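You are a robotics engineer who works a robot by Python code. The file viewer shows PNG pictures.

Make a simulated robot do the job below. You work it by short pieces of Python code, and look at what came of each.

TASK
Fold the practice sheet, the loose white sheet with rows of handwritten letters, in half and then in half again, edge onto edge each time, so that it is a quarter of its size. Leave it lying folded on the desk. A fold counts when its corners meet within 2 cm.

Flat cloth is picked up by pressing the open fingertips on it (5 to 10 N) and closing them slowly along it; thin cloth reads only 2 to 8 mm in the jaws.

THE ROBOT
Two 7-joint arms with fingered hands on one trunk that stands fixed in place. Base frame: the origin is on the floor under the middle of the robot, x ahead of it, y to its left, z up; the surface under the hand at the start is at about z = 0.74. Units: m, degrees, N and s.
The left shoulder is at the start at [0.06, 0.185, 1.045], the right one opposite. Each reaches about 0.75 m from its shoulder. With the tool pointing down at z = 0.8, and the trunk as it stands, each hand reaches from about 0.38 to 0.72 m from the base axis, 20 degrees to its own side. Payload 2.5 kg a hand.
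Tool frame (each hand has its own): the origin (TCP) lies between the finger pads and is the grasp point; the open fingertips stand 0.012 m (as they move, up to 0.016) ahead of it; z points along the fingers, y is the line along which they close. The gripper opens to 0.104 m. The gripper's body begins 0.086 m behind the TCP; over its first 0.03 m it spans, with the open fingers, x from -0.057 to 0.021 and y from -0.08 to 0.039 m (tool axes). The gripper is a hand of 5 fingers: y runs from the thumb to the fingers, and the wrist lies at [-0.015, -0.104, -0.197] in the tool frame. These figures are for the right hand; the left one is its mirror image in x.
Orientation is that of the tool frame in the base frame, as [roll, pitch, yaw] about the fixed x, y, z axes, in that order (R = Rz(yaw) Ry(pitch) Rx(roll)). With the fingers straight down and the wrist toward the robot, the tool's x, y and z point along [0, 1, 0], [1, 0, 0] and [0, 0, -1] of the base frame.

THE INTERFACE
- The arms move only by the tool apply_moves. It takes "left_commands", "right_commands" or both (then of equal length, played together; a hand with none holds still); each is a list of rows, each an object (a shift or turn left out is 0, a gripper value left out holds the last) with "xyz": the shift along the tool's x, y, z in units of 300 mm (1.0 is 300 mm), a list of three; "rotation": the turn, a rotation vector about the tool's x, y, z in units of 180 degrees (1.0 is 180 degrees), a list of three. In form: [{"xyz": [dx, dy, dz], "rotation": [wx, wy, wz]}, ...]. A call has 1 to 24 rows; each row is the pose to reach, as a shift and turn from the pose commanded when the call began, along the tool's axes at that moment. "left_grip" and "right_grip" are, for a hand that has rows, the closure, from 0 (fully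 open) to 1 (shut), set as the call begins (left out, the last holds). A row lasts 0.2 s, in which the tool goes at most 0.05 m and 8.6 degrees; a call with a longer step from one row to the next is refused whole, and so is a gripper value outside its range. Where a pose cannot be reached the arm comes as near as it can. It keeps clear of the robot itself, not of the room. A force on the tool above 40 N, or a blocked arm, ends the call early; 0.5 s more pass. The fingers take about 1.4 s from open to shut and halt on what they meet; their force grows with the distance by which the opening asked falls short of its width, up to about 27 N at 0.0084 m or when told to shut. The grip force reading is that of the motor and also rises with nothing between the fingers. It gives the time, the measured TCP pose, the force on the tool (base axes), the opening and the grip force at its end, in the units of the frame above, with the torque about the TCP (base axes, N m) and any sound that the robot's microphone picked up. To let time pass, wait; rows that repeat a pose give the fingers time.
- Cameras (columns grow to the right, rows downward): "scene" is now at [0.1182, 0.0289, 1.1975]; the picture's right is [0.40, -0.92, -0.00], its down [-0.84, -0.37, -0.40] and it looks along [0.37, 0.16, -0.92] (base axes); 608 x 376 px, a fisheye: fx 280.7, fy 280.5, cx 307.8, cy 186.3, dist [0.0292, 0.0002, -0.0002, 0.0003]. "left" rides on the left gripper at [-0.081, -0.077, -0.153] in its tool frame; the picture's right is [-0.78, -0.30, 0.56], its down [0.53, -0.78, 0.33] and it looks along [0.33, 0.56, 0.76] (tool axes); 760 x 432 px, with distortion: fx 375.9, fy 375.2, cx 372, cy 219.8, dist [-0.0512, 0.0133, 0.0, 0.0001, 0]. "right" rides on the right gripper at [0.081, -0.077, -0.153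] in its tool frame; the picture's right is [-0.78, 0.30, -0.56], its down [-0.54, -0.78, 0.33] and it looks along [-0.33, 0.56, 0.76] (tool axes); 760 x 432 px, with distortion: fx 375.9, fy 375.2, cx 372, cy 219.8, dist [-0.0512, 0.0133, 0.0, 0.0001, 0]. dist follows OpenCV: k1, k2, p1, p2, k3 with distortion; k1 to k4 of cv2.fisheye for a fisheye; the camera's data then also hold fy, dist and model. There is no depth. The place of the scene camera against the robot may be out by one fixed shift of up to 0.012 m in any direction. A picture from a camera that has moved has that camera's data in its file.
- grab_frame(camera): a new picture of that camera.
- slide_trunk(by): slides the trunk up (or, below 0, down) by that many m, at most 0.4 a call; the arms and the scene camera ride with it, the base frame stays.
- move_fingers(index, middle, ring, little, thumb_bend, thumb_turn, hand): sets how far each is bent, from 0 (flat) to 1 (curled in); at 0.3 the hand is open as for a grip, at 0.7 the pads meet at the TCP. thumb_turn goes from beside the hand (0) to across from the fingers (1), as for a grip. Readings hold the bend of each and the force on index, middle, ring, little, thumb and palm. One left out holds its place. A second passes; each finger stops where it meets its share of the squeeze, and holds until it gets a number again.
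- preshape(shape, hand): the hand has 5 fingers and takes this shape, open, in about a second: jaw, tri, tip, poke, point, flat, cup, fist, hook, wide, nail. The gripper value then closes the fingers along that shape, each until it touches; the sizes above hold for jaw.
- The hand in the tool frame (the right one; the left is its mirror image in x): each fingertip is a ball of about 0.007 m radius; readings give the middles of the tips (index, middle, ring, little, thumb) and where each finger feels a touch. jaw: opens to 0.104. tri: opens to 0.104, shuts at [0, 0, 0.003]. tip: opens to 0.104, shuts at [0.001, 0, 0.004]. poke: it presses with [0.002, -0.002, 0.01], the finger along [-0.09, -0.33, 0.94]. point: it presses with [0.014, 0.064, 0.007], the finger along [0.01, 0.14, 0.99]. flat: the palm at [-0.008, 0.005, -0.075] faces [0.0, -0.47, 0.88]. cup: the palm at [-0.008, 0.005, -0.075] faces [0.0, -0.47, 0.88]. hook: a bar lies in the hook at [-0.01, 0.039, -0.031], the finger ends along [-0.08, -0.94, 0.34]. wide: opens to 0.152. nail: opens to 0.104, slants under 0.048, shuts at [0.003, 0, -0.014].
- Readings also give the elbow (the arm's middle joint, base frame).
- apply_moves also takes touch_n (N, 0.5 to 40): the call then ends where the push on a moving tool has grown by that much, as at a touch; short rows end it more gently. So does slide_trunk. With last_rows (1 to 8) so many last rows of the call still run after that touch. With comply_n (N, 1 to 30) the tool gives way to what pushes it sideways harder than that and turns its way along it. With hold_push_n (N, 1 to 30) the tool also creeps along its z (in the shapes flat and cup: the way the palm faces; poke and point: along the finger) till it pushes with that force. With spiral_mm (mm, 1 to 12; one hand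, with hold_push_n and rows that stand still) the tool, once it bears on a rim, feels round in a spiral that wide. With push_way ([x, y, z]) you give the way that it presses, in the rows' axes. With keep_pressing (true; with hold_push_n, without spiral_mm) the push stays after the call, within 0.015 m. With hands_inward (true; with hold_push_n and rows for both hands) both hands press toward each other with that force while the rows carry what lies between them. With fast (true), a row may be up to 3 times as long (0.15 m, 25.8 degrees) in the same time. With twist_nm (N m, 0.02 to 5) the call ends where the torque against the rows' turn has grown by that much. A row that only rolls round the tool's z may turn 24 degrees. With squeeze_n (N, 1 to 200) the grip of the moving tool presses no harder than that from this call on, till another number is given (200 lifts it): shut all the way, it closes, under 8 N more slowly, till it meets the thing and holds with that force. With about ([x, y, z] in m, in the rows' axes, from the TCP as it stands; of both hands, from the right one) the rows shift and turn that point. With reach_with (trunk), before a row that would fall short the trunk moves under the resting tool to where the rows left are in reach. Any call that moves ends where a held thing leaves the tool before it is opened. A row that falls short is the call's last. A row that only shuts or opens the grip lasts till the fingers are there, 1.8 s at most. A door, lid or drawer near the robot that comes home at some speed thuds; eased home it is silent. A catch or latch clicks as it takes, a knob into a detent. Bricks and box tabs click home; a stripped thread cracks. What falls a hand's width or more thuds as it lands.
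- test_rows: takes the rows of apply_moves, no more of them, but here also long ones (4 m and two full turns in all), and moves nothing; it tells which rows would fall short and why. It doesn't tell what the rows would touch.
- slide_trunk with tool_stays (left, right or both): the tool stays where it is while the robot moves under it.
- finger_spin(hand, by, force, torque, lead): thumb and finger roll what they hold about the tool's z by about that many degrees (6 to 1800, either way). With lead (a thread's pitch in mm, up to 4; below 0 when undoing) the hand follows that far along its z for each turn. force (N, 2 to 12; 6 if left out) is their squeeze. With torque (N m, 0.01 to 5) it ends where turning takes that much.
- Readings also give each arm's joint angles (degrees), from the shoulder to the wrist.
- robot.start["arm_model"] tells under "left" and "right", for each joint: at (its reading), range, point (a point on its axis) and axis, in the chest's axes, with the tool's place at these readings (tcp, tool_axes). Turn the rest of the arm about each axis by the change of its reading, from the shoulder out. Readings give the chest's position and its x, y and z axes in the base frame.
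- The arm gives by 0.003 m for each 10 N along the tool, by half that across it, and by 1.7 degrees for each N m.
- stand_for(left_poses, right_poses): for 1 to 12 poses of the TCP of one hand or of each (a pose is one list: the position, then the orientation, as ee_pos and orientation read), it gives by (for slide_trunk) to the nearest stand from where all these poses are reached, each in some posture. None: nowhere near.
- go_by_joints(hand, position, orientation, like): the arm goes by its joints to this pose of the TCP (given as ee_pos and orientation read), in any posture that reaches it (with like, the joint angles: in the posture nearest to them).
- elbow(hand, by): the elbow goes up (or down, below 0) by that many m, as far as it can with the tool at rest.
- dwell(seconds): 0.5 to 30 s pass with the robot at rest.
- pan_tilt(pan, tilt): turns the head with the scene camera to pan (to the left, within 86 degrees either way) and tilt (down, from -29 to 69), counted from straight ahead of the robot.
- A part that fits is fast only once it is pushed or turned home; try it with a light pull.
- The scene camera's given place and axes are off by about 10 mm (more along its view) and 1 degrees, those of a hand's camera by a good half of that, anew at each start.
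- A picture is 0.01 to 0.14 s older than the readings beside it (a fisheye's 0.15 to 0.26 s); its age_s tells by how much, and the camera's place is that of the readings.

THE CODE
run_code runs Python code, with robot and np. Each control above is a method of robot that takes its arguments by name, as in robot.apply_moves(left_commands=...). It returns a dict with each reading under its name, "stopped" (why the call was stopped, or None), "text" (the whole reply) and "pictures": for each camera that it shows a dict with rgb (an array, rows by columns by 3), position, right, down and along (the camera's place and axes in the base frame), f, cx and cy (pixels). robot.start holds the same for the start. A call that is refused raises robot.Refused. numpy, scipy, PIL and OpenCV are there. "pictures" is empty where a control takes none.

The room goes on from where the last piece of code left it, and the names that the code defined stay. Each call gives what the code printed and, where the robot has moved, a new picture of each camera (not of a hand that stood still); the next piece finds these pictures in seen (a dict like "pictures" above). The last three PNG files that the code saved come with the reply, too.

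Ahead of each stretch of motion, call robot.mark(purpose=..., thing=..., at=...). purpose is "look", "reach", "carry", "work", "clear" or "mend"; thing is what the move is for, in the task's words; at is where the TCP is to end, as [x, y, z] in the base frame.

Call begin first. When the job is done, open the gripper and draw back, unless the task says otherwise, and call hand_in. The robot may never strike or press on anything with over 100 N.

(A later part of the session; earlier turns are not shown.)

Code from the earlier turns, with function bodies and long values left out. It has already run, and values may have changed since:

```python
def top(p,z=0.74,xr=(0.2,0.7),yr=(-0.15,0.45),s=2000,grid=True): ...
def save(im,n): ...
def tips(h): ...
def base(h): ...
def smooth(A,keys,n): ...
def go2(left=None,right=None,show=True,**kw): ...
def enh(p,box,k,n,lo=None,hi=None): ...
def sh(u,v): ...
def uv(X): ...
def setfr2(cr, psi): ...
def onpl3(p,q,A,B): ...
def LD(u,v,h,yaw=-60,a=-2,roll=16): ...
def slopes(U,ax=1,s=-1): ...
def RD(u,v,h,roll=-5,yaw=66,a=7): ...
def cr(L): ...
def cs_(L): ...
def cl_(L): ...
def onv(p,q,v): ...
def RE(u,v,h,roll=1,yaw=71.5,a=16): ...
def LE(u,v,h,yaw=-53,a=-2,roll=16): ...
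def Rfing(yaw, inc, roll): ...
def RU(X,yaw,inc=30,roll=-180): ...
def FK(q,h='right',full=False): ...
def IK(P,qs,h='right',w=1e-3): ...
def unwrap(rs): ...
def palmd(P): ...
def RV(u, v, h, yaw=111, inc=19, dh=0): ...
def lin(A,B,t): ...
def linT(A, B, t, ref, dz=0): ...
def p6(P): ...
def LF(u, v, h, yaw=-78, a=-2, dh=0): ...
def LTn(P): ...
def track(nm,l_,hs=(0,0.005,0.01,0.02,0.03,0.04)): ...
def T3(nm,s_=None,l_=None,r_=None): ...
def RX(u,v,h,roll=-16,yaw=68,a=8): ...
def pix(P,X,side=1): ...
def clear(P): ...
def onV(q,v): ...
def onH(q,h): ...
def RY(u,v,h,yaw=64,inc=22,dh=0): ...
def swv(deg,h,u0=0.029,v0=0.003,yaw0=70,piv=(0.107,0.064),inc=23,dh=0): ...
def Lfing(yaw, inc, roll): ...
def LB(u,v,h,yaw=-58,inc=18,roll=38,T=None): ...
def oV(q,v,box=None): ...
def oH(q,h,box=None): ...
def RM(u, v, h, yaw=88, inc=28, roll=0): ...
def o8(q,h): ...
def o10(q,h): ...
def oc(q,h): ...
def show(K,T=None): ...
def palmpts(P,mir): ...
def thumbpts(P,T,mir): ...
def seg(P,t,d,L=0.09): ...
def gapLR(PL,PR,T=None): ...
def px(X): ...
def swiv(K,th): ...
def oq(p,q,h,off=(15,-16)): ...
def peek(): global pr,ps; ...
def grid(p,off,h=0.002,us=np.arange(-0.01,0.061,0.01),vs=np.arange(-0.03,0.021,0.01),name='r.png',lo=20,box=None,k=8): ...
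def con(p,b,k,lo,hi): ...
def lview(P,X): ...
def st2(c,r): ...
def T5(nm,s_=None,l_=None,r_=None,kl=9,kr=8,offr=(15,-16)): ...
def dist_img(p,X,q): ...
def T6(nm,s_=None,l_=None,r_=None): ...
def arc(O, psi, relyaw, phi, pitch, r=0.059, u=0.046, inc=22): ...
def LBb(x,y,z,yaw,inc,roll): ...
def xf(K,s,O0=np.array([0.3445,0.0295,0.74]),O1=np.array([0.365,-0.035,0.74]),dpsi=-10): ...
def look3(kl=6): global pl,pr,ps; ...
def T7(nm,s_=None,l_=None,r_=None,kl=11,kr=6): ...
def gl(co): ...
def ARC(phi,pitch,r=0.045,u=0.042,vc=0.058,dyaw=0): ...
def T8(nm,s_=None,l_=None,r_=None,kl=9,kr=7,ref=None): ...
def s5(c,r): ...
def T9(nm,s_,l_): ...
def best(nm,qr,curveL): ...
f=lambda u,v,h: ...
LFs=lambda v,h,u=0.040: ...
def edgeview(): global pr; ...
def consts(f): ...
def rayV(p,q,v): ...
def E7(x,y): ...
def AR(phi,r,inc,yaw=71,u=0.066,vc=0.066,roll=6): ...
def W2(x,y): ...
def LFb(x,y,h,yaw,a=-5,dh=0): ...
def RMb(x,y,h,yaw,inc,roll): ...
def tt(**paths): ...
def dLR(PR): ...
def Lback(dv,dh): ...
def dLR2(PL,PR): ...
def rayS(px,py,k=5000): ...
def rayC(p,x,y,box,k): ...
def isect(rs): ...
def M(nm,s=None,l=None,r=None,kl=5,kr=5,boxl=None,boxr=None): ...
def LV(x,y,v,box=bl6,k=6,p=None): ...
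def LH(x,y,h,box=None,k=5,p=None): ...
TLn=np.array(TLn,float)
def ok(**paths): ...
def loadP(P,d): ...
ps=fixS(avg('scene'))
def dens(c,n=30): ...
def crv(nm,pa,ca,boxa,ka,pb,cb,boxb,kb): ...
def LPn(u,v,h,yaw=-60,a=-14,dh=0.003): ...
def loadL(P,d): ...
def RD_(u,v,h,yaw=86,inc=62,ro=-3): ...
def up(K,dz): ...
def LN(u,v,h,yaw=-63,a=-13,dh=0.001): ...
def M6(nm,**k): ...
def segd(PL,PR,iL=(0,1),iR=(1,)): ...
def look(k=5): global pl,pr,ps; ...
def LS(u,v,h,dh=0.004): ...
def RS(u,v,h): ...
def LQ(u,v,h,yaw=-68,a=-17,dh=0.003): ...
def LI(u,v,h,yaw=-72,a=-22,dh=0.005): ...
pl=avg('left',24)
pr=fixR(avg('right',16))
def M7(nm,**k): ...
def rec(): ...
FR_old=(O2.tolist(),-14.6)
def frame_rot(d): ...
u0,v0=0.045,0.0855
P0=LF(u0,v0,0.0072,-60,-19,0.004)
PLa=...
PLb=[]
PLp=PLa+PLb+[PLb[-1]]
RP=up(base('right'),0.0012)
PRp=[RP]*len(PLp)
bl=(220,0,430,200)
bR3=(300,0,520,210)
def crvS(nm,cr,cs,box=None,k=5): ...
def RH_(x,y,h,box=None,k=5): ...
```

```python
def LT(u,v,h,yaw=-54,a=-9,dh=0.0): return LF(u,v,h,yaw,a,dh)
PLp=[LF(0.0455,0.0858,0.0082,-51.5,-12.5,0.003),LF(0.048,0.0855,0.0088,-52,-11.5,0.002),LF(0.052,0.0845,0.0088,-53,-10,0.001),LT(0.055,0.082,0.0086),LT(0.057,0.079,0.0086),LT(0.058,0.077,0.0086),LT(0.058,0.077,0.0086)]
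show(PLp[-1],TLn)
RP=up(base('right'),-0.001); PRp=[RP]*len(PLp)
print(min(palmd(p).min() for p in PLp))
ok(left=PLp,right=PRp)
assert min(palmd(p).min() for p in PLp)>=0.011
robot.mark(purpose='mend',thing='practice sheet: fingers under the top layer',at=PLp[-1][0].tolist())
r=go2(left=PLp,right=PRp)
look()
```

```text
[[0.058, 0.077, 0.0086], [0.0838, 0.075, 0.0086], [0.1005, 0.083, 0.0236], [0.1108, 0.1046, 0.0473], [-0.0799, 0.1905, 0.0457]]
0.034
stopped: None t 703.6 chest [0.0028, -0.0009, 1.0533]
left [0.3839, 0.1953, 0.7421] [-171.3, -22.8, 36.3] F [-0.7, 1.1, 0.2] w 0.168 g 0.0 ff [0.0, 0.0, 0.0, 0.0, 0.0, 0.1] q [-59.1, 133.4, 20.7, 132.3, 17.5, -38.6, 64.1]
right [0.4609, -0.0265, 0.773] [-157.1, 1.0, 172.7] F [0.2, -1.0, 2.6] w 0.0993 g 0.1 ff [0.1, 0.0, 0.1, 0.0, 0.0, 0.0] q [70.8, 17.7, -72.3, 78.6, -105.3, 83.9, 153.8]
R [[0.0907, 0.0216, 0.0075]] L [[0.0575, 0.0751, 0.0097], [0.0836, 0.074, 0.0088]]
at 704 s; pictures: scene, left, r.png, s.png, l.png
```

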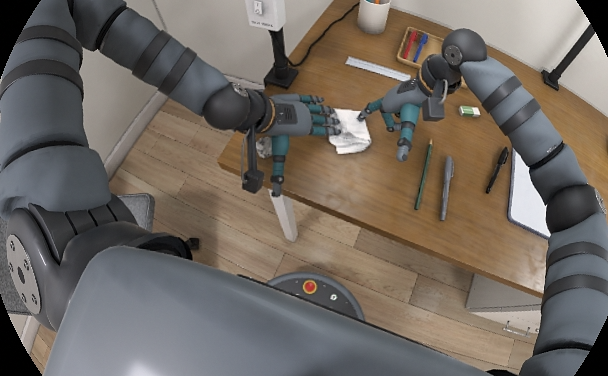

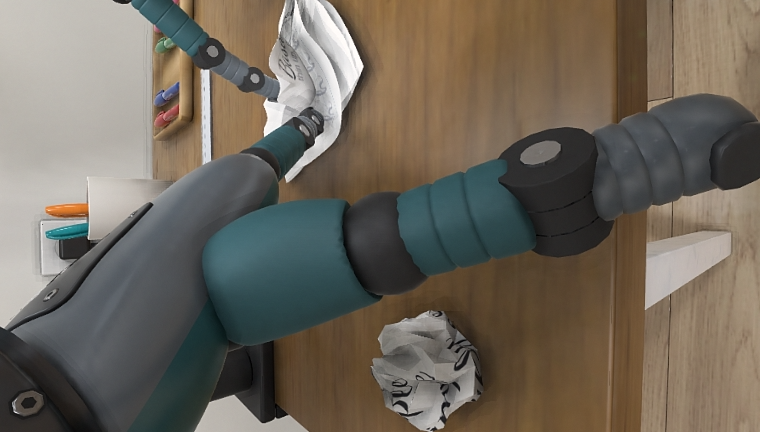

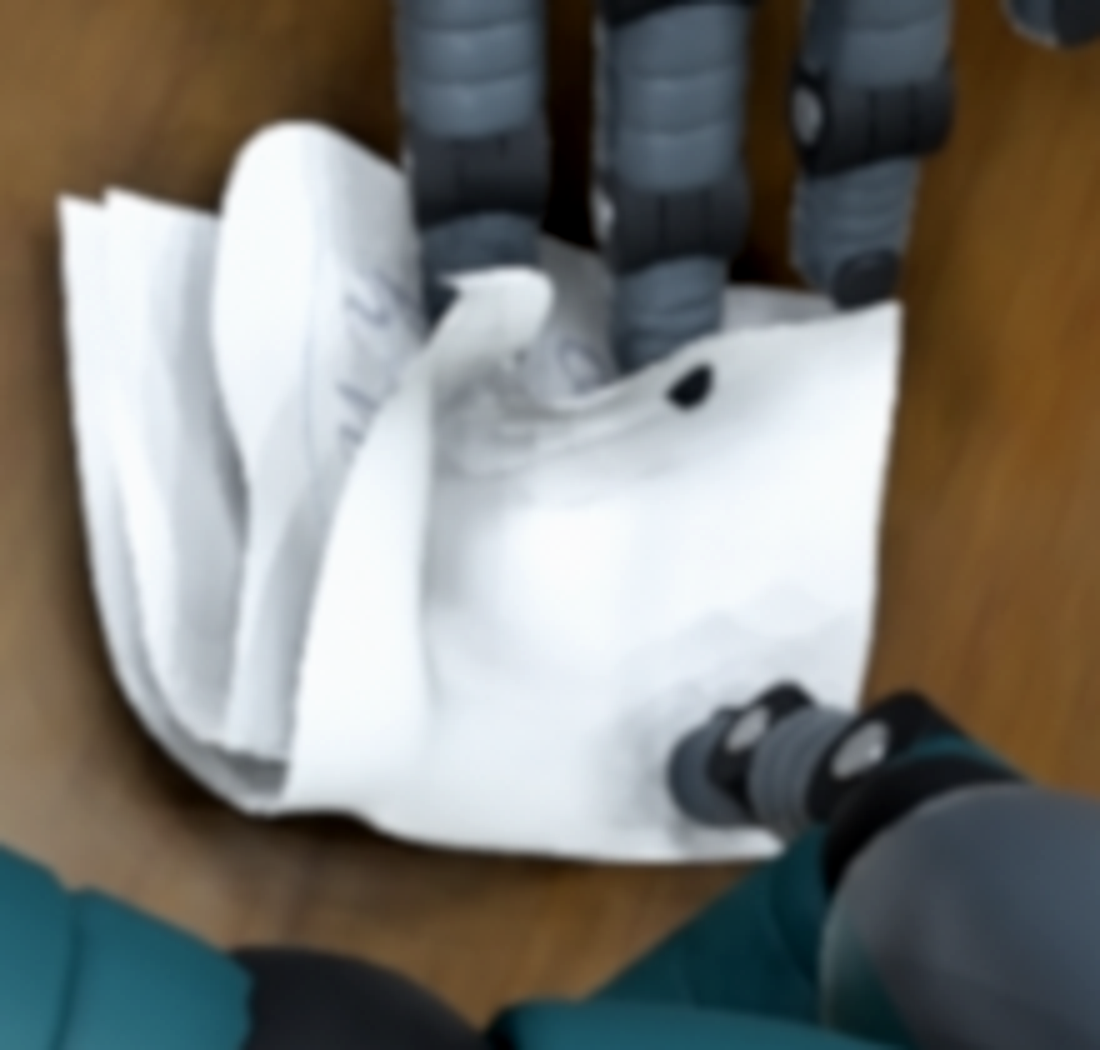

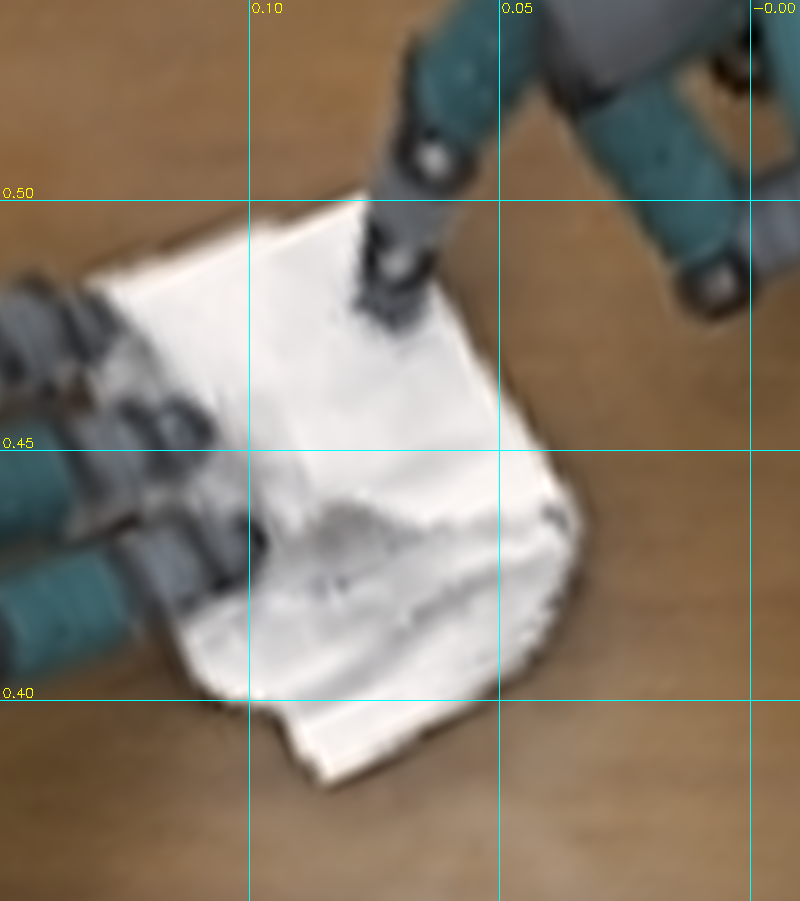

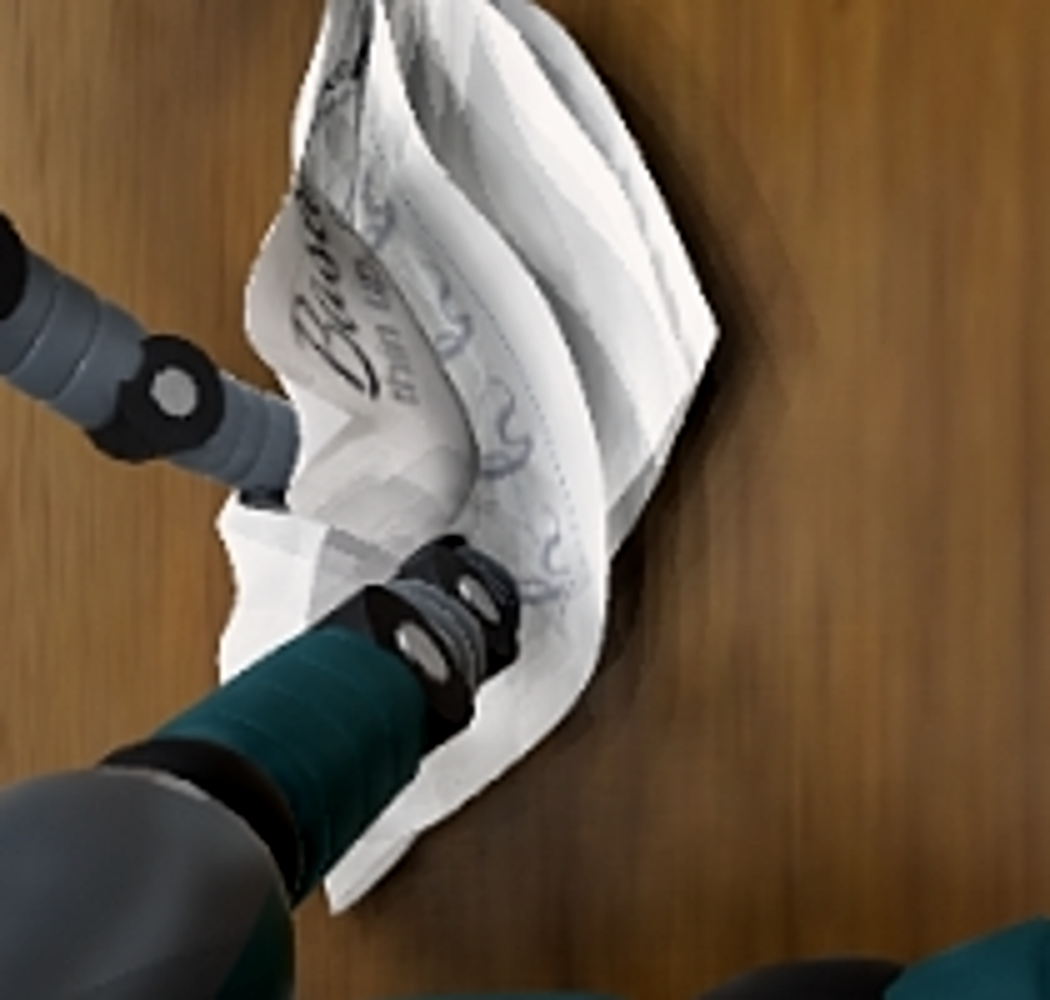

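```python
enh(pr,(350,30,470,130),9,'r2.png',120,255)
enh(pl,(250,20,350,150),8,'l2.png',100,255)
save(top(ps,0.745,(0.40,0.48),(0.04,0.13),11000),'s2.png')
M('tip?',r=(440,277),l=(345,420))
M('tip?b',r=(440,277),l=(288,503))
M('top',r=(548,290),l=(288,503))
M('nearend',r=(420,352),l=(250,340))
M('nearend b',r=(420,352),l=(290,400))
crv('near',pr,[(385,410),(345,480),(315,600),(295,740)],bR3,5,pl,[(295,420),(270,370),(246,320),(262,240),(295,190),(298,110),(328,0)],bl,5)
crv('open',pr,[(550,300),(515,365),(540,405),(600,390),(700,342)],bR3,5,pl,[(288,503),(330,520),(400,552),(440,580),(380,700)],bl,5)
```

```text
tip? [0.0409, 0.067, 0.0305] [0.0009, 0.0009]
tip?b [0.0458, 0.0698, 0.0313] [0.0042, 0.0042]
top [0.0536, 0.0672, 0.0314] [0.0006, 0.0006]
nearend [0.0382, 0.0577, 0.0375] [0.0025, 0.0025]
nearend b [0.0417, 0.0605, 0.0318] [0.003, 0.003]
near [[0.0313, 0.0499, 0.0377, 0.0001], [0.0276, 0.0432, 0.0357, 0.0], [0.0254, 0.0321, 0.0328, 0.0], [0.0252, 0.0193, 0.0278, 0.0003]]
open [[0.0656, 0.0754, 0.0134, 0.0], [0.0581, 0.0652, 0.0176, 0.0], [0.0615, 0.0612, 0.0171, 0.0], [0.076, 0.0682, 0.0074, 0.0], [0.083, 0.0716, 0.0112, 0.0046]]
at 704 s; pictures: r2.png, l2.png, s2.png
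```

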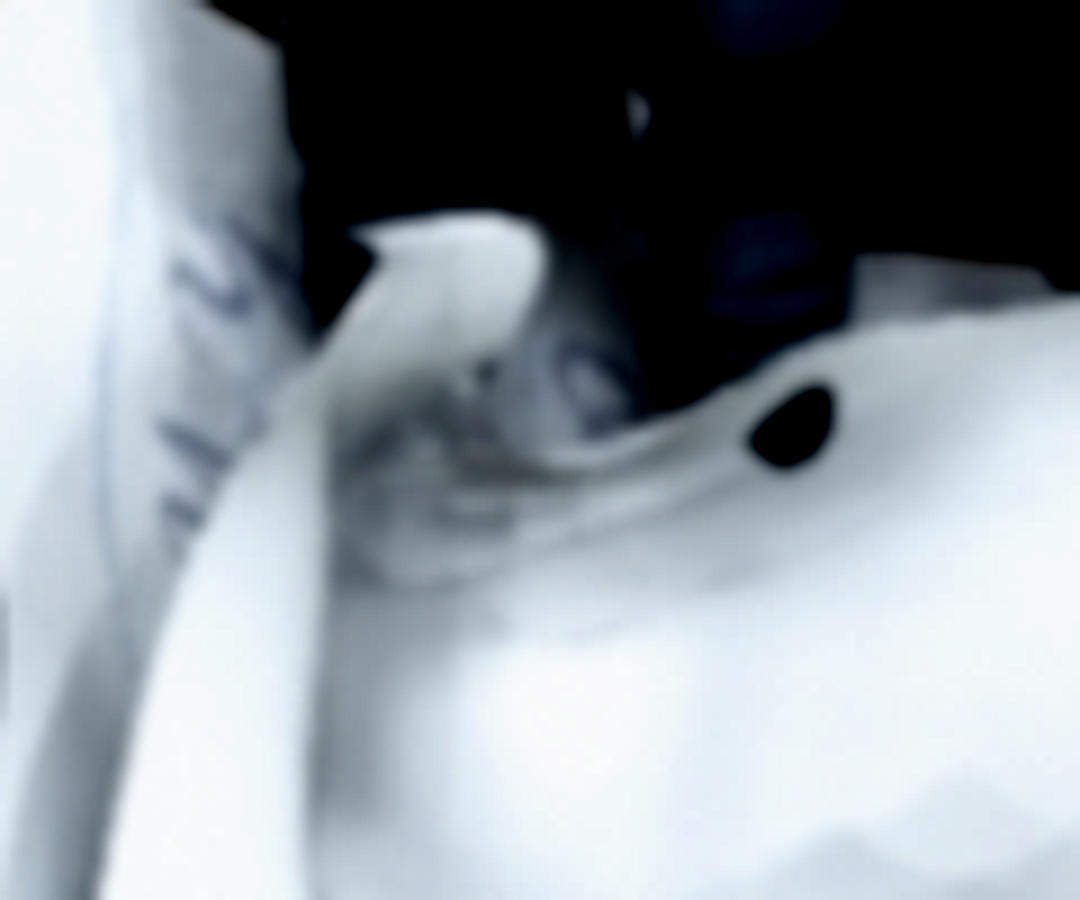

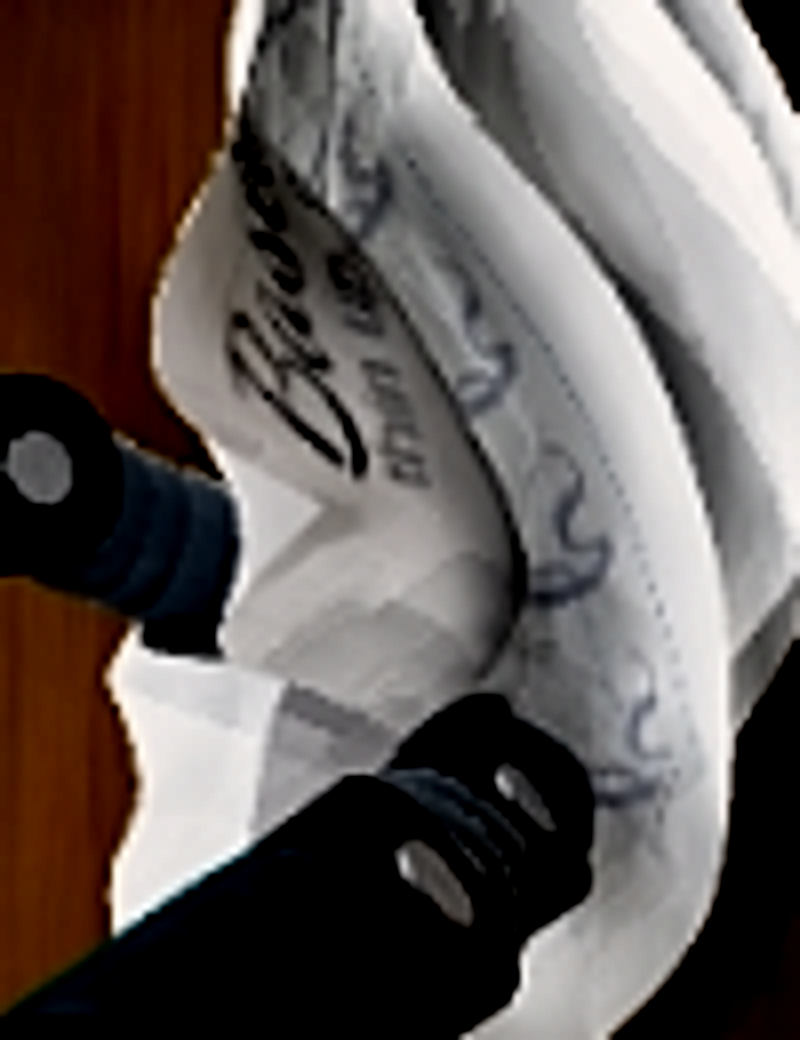

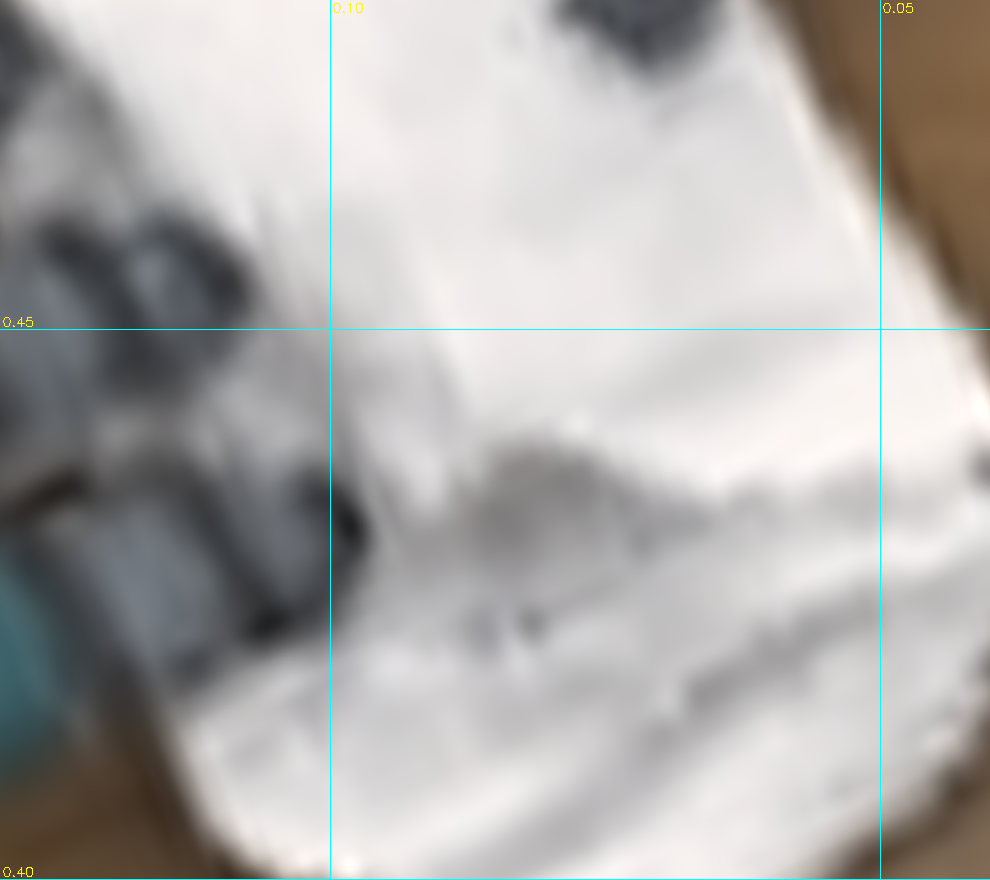

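```python
PLp=[LT(0.057,0.079,0.0086),LT(0.055,0.082,0.0086),LF(0.052,0.0845,0.0088,-53,-10,0.001),LF(0.048,0.0865,0.0088,-52,-11.5,0.002),LF(0.044,0.088,0.0085,-51.5,-12.5,0.003),LF(0.043,0.0885,0.007,-51.5,-12.5,0.003),LF(0.043,0.089,0.0055,-51.5,-12.5,0.003),LF(0.043,0.089,0.0055,-51.5,-12.5,0.003)]
PRp=[RP]*len(PLp)
ok(left=PLp,right=PRp)
robot.mark(purpose='mend',thing='practice sheet: let the top layer fall back',at=PLp[-1][0].tolist())
r=go2(left=PLp,right=PRp)
look()
```

```text
stopped: None t 705.3 chest [0.0027, -0.0009, 1.0534]
left [0.3594, 0.1952, 0.7461] [-168.0, -30.4, 38.9] F [-0.4, 0.3, 1.1] w 0.1687 g 0.1 ff [0.0, 0.0, 0.0, 0.0, 0.1, 0.0] q [-64.6, 137.6, 24.4, 140.7, 15.6, -60.1, 69.3]
right [0.4608, -0.0267, 0.773] [-157.1, 1.1, 172.7] F [1.3, -0.7, 3.4] w 0.0993 g 0.0 ff [0.0, 0.0, 0.1, 0.0, 0.0, 0.0] q [70.8, 17.7, -72.3, 78.6, -105.3, 83.9, 153.8]
R [[0.0906, 0.0214, 0.0075]] L [[0.0426, 0.0862, 0.0065], [0.0686, 0.0869, 0.0086]]
at 705 s; pictures: scene, left, r.png, s.png, l.png
```

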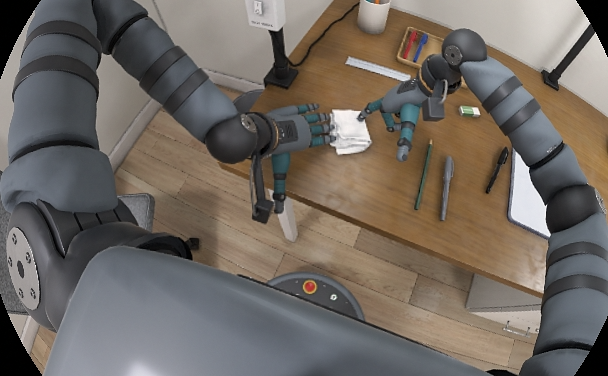

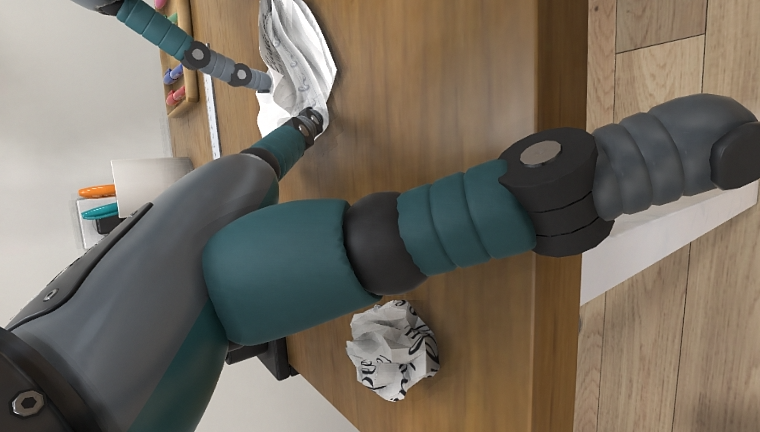

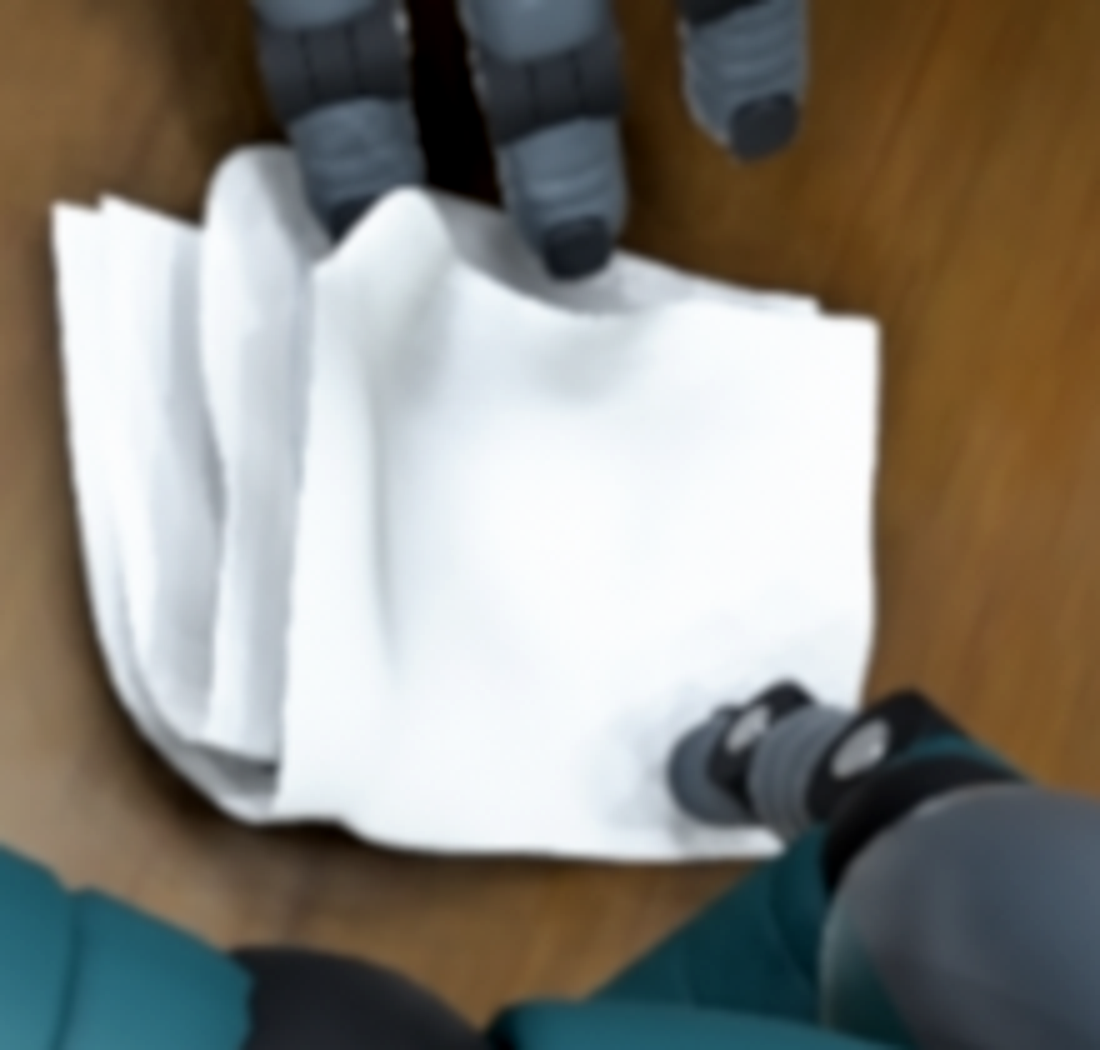

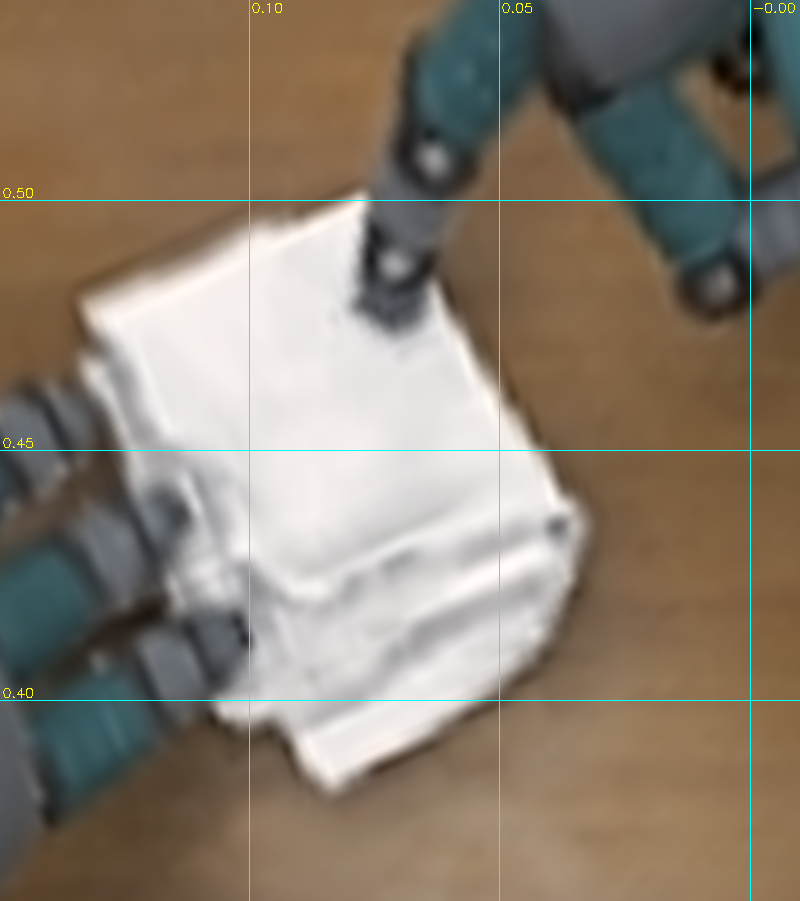

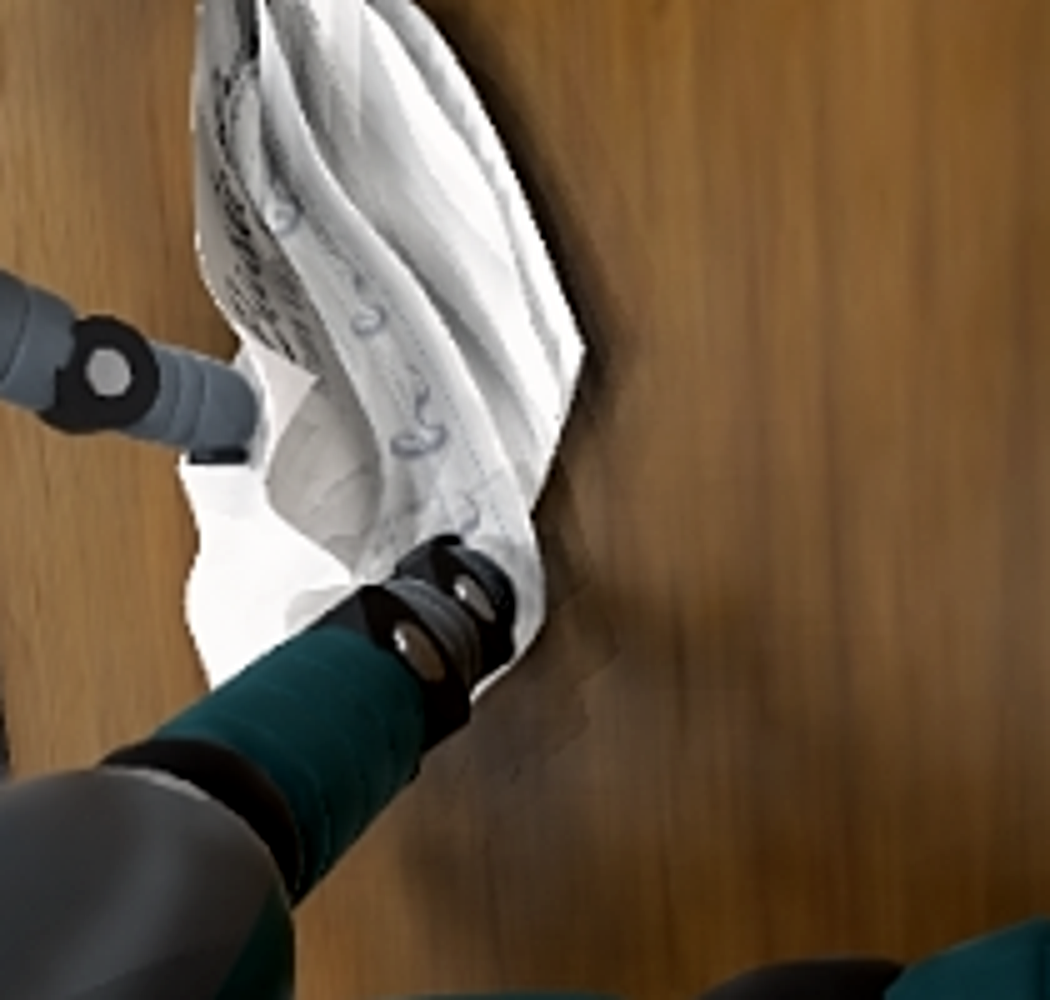

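```python
def RH_(x,y,h,box=None,k=5): return LH(x,y,h,box or bR3,k,pr)
print('tip check',RH_(350,215,0.0125), np.round(uv(tips('left')[0]),4))
M('LR',l=(586,350),r=(53,205),s=(332,792))
M('UR',r=(102,195),s=(305,765))
M('CL',r=(878,322),s=(80,302)); M('CR',r=(817,300),s=(85,358))
crv('UL corner',pr,[(203,230),(212,180),(235,150),(270,146)],bR3,5,pl,[(500,450),(530,510),(543,570),(543,615),(520,660),(475,700)],bl,5)
print('UL',[RH_(x,y,0.002) for x,y in [(212,180),(235,150),(270,146),(470,203),(640,257)]])
print('bottom edge',[RH_(x,y,0.002) for x,y in [(150,212),(195,226),(760,293)]])
M('flap tip',l=(320,380),s=(280,598))
M('chord near',l=(245,345),r=(315,266))
M('chord open',l=(268,480),r=(410,188))
for a in (0,1): pass
```

```text
tip check [0.0404, 0.0816, 0.0125] [[0.0426 0.0862 0.0065]]
LR [0.0059, 0.0798, 0.0063] [0.0021, 0.0005, 0.0019]
UR [0.0129, 0.0824, 0.0047] [0.0011, 0.0011]
CL [0.1125, 0.0801, 0.0116] [0.0027, 0.0027]
CR [0.1062, 0.0837, 0.0071] [0.003, 0.003]
UL corner [[0.0248, 0.0798, 0.0071, 0.0], [0.0268, 0.0866, 0.0053, 0.0], [0.0301, 0.091, 0.0043, 0.0], [0.0348, 0.0927, 0.0034, 0.0]]
UL [[0.0281, 0.0883, 0.002], [0.0311, 0.0923, 0.002], [0.0355, 0.0936, 0.002], [0.0618, 0.0912, 0.002], [0.0862, 0.0884, 0.002]]
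bottom edge [[0.0205, 0.0834, 0.002], [0.0258, 0.0826, 0.002], [0.1049, 0.0866, 0.002]]
flap tip [0.0248, 0.0738, 0.0288] [0.0033, 0.0033]
chord near [0.0262, 0.065, 0.033] [0.0002, 0.0002]
chord open [0.0369, 0.0748, 0.0307] [0.0016, 0.0016]
at 705 s; pictures: none, as the robot has not moved
```

```python
def LU(u,v,h,dh=0.004): return LF(u,v,h,-60,-12,dh)
PG=LU(0.0372,0.0880,0.0072)
show(PG,TLn); show(loadL(PG,0.0045),TLn)
PL1=[LF(0.043,0.0875,0.0085,-52,-12.5,0.003),LF(0.041,0.088,0.0095,-55,-12.3,0.004),LF(0.0385,0.088,0.0095,-58,-12,0.004),PG,loadL(PG,0.002),loadL(PG,0.0045)]
PR2=smooth(base('right'),[RS(0.089,0.015,0.022),RS(0.066,-0.010,0.034),RS(0.032,-0.020,0.022),RS(0.027,-0.016,0.011)],11)
PLp=PL1+[PL1[-1]]*len(PR2); PRp=[RP]*len(PL1)+PR2
print(len(PLp),min(palmd(p).min() for p in PLp), sh(0.027,-0.016))
ok(left=PLp,right=PRp)
assert min(palmd(p).min() for p in PLp)>=0.011
robot.mark(purpose='mend',thing='practice sheet: pin the inner layer, finger behind the second fold',at=PRp[-1][0].tolist())
r=go2(left=PLp,right=PRp)
bR3=(370,0,590,210)
look()
```

```text
[[0.0372, 0.088, 0.0072], [0.0624, 0.0838, 0.0112], [0.077, 0.0895, 0.0292], [0.0848, 0.1089, 0.0557], [-0.0961, 0.2105, 0.0295]]
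[[0.0386, 0.0904, 0.0037], [0.0638, 0.0862, 0.0077], [0.0784, 0.0919, 0.0257], [0.0862, 0.1113, 0.0521], [-0.0947, 0.2129, 0.0259]]
17 0.035 [0.4459 0.0089]
stopped: None t 709.2 chest [0.0039, -0.0003, 1.0546]
left [0.3677, 0.2033, 0.7458] [-168.5, -32.7, 30.3] F [0.5, 0.4, 2.4] w 0.1689 g 0.0 ff [0.2, 0.0, 0.0, 0.1, 0.0, 0.1] q [-62.5, 134.0, 18.6, 139.3, 5.5, -53.0, 64.5]
right [0.4209, -0.0879, 0.7785] [-156.7, 1.0, 172.8] F [0.3, 0.3, 0.5] w 0.0993 g 0.1 ff [0.0, 0.1, 0.0, 0.1, 0.1, 0.0] q [67.5, 32.7, -70.4, 96.9, -103.7, 85.7, 156.9]
R [[0.0261, -0.016, 0.0123]] L [[0.0383, 0.0884, 0.0074], [0.0634, 0.0865, 0.0096]]
at 709 s; pictures: scene, right, left, r.png, s.png, l.png
```

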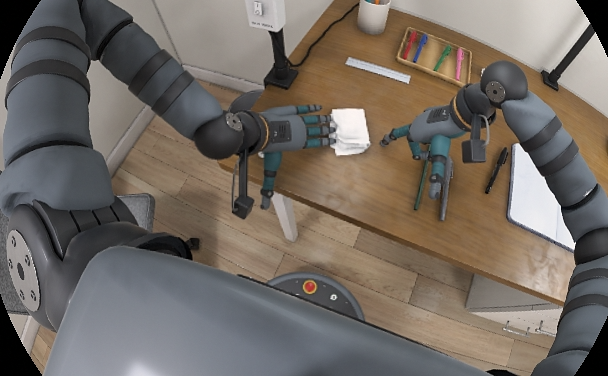

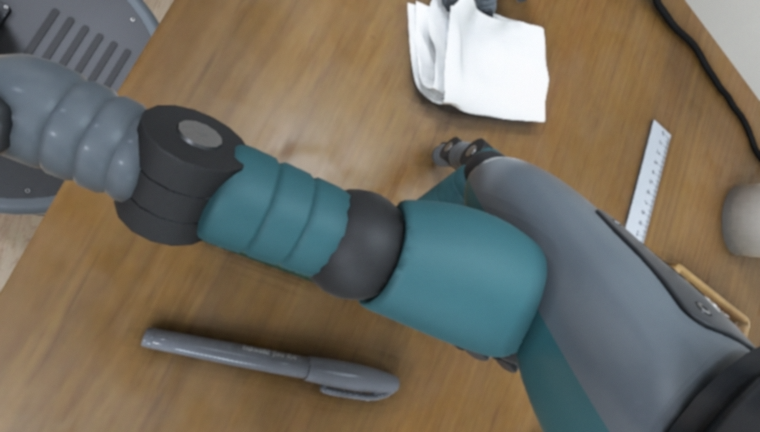

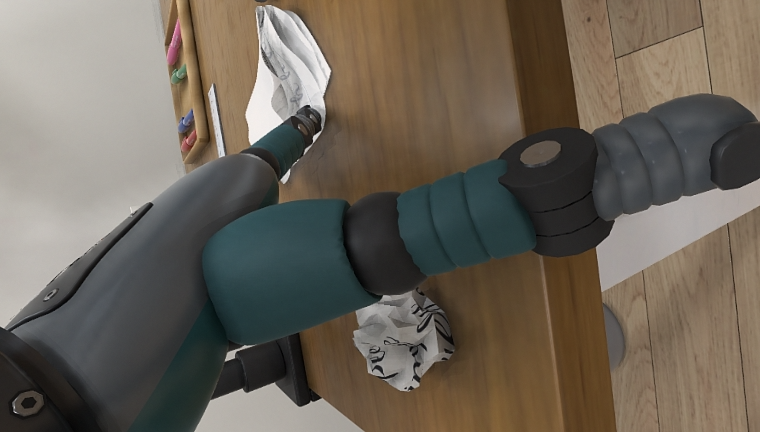

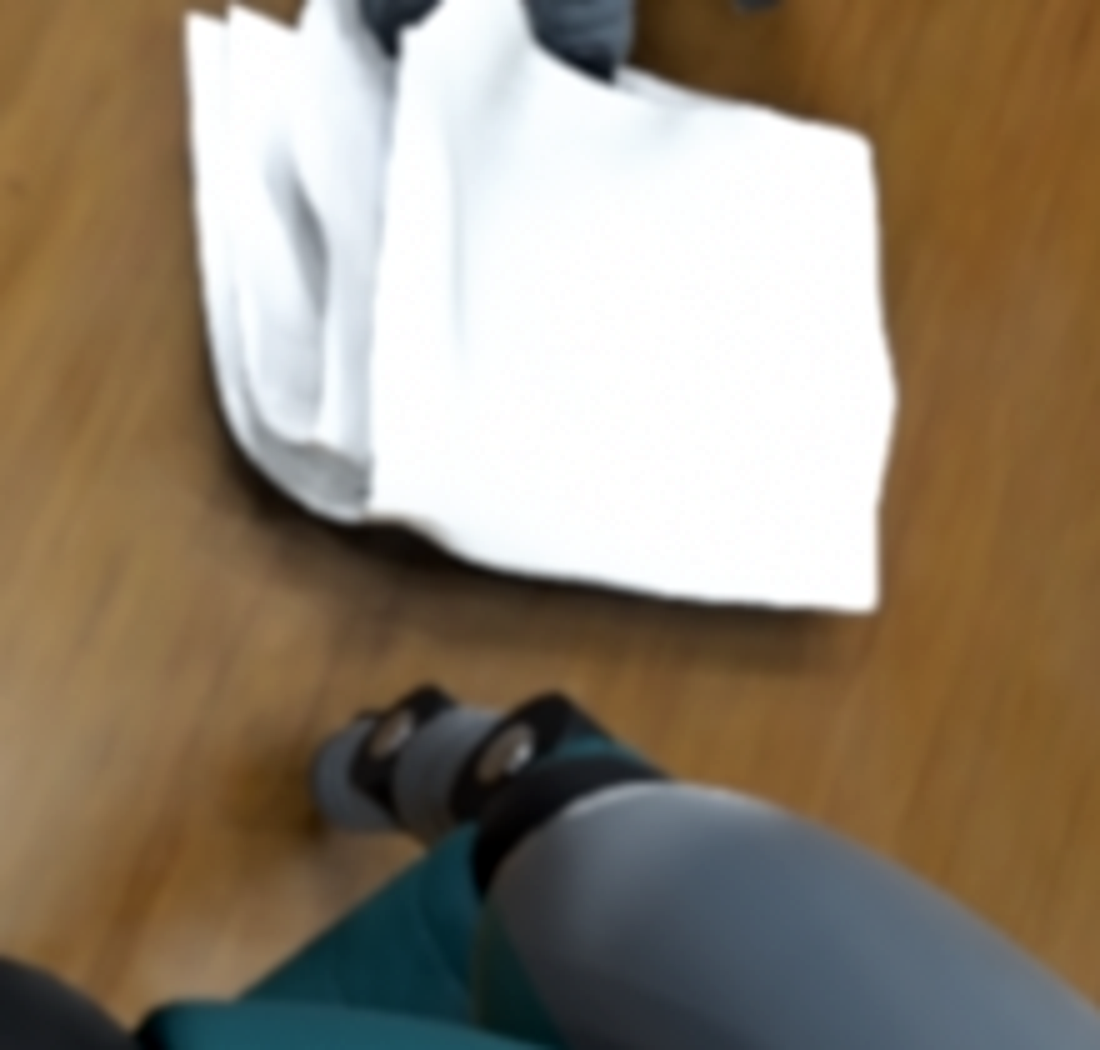

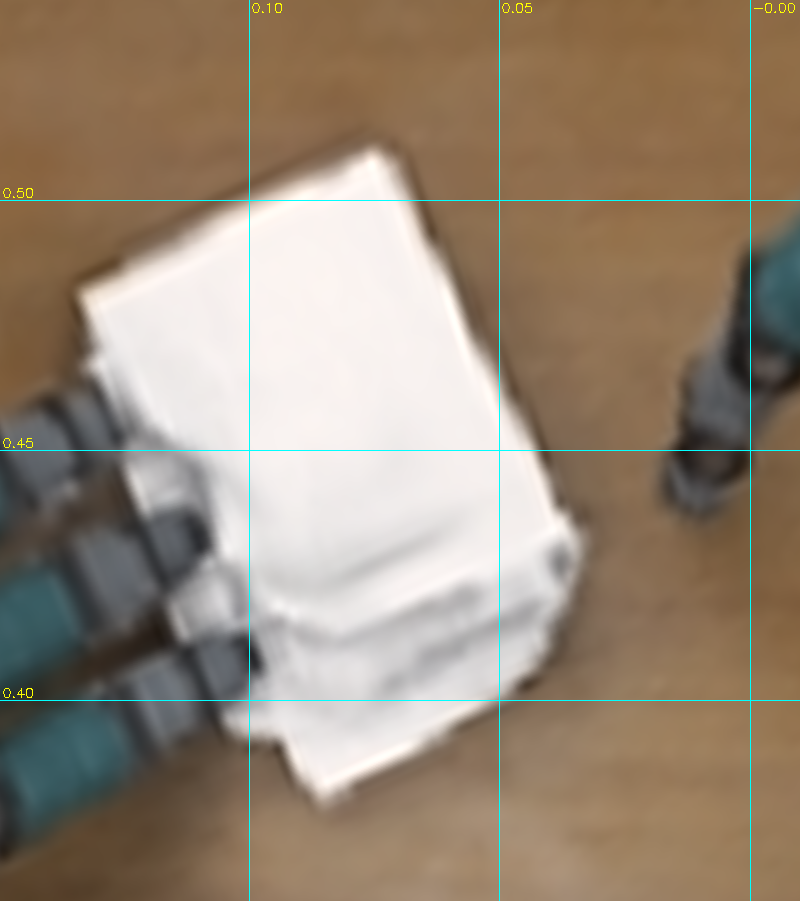

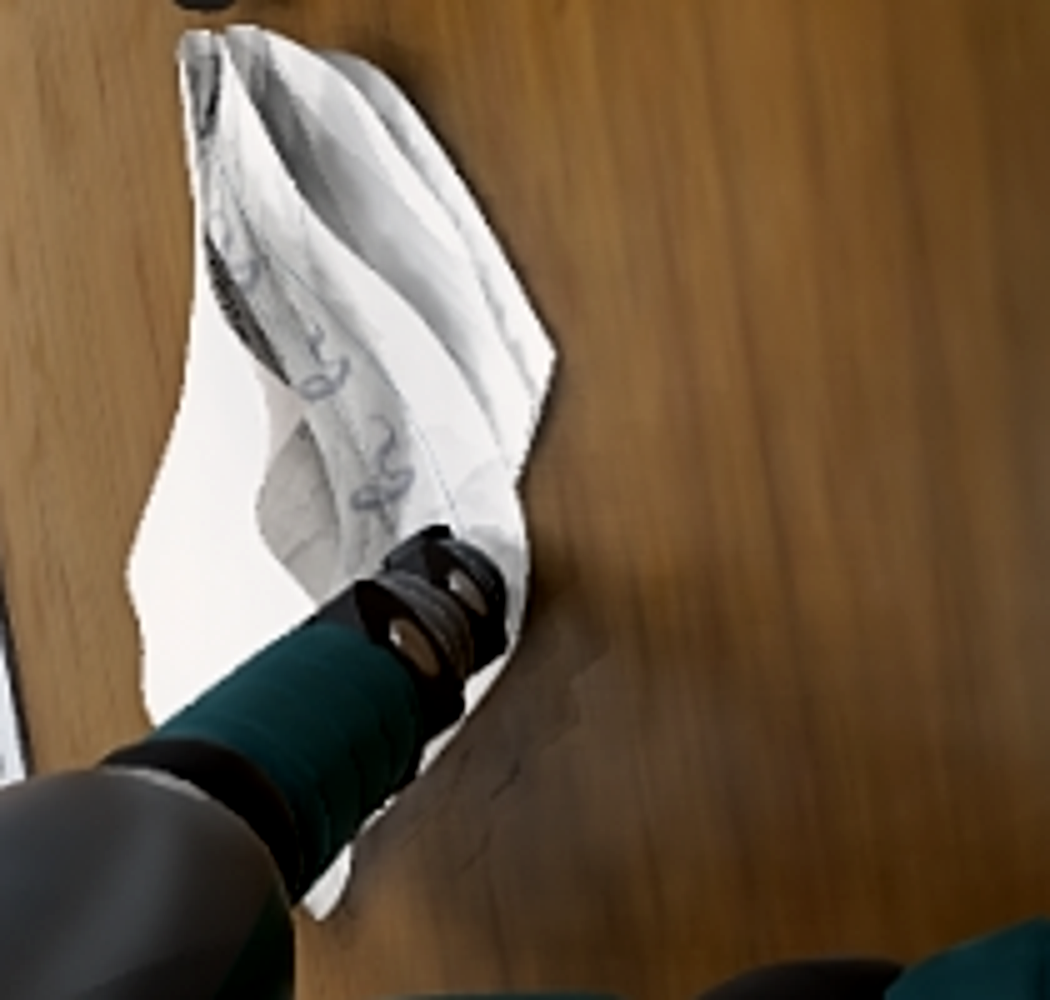

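```python
M('outer top end',r=(370,508),l=(182,45),s=(562,525))
M('O',r=(877,610),l=(127,570),s=(385,148))
crv('LR near',pr,[(190,100),(200,260),(218,380),(245,455),(290,497),(345,521)],bR3,5,pl,[(557,355),(500,240),(450,150),(400,85),(360,55),(325,53),(270,30),(230,28),(190,33),(180,50)],bl,5)
crv('LR near S',pr,[(190,100)],bR3,5,pl,[(557,355),(500,240)],bl,5)
crvS('LR near',[(200,260),(218,380),(245,455),(290,497),(345,521)],[(322,803),(430,745),(520,690),(555,640),(580,570),(580,530)])
crvS('fold',[(400,517),(440,545),(500,570),(600,585),(700,600),(800,607)],[(575,520),(530,430),(480,340),(440,260),(400,160)])
crv('UL near',pr,[(300,130),(325,250),(322,380),(320,440)],bR3,5,pl,[(515,470),(470,400),(400,290),(320,215),(260,110),(225,45)],bl,5)
crv('UR near',pr,[(232,100),(238,280),(250,390),(285,438)],bR3,5,pl,[(540,400),(480,270),(420,160),(340,70),(270,35),(230,35)],bl,5)
crv('LL near',pr,[(400,60),(385,200),(373,350),(372,480)],bR3,5,pl,[(250,350),(215,280),(198,200),(190,100),(182,50)],bl,5)
enh(pl,(245,0,335,80),11,'l2.png',100,255)
enh(pr,(400,60,490,125),11,'r2.png',60,255)
```

```text
outer top end [0.0196, 0.0179, 0.0232] [0.002, 0.001, 0.0014]
O [0.1082, 0.0137, 0.0164] [0.0029, 0.0004, 0.0028]
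LR near [[0.0121, 0.0753, -0.001, 0.0], [0.0132, 0.055, -0.0017, 0.0], [0.0168, 0.0408, -0.0041, 0.0], [0.025, 0.0341, -0.0111, 0.0], [0.0414, 0.0342, -0.025, 0.0], [0.0182, 0.0155, 0.0208, 0.0]]
LR near S [[0.0122, 0.0754, -0.0011, 0.0]]
LR near [[-0.007, 0.0385, 0.0312, 0.0], [0.0022, 0.0308, 0.0194, 0.0], [0.0095, 0.0248, 0.0132, 0.0], [0.0137, 0.0192, 0.0163, 0.0001], [0.0193, 0.0161, 0.0192, 0.0]]
fold [[0.0259, 0.0166, 0.0213, 0.0], [0.0349, 0.0152, 0.0171, 0.0001], [0.0472, 0.0141, 0.0135, 0.0001], [0.0652, 0.0141, 0.012, 0.0001], [0.0835, 0.0137, 0.0115, 0.0001], [0.0986, 0.0131, 0.0151, 0.0]]
UL near [[0.0293, 0.0749, -0.0019, 0.0001], [0.0344, 0.0607, -0.0043, 0.0], [0.0172, 0.033, 0.0185, 0.0], [0.0149, 0.0247, 0.0209, 0.0]]
UR near [[0.018, 0.0762, -0.0007, 0.0002], [0.0188, 0.0533, -0.0016, 0.0], [0.0204, 0.0393, -0.0022, 0.0], [0.0323, 0.0376, -0.0122, 0.0]]
LL near [[0.0217, 0.067, 0.0292, 0.0004], [0.0186, 0.0499, 0.0301, 0.0], [0.0184, 0.0336, 0.0271, 0.0], [0.0199, 0.0196, 0.0241, 0.0]]
at 709 s; pictures: l2.png, r2.png
```

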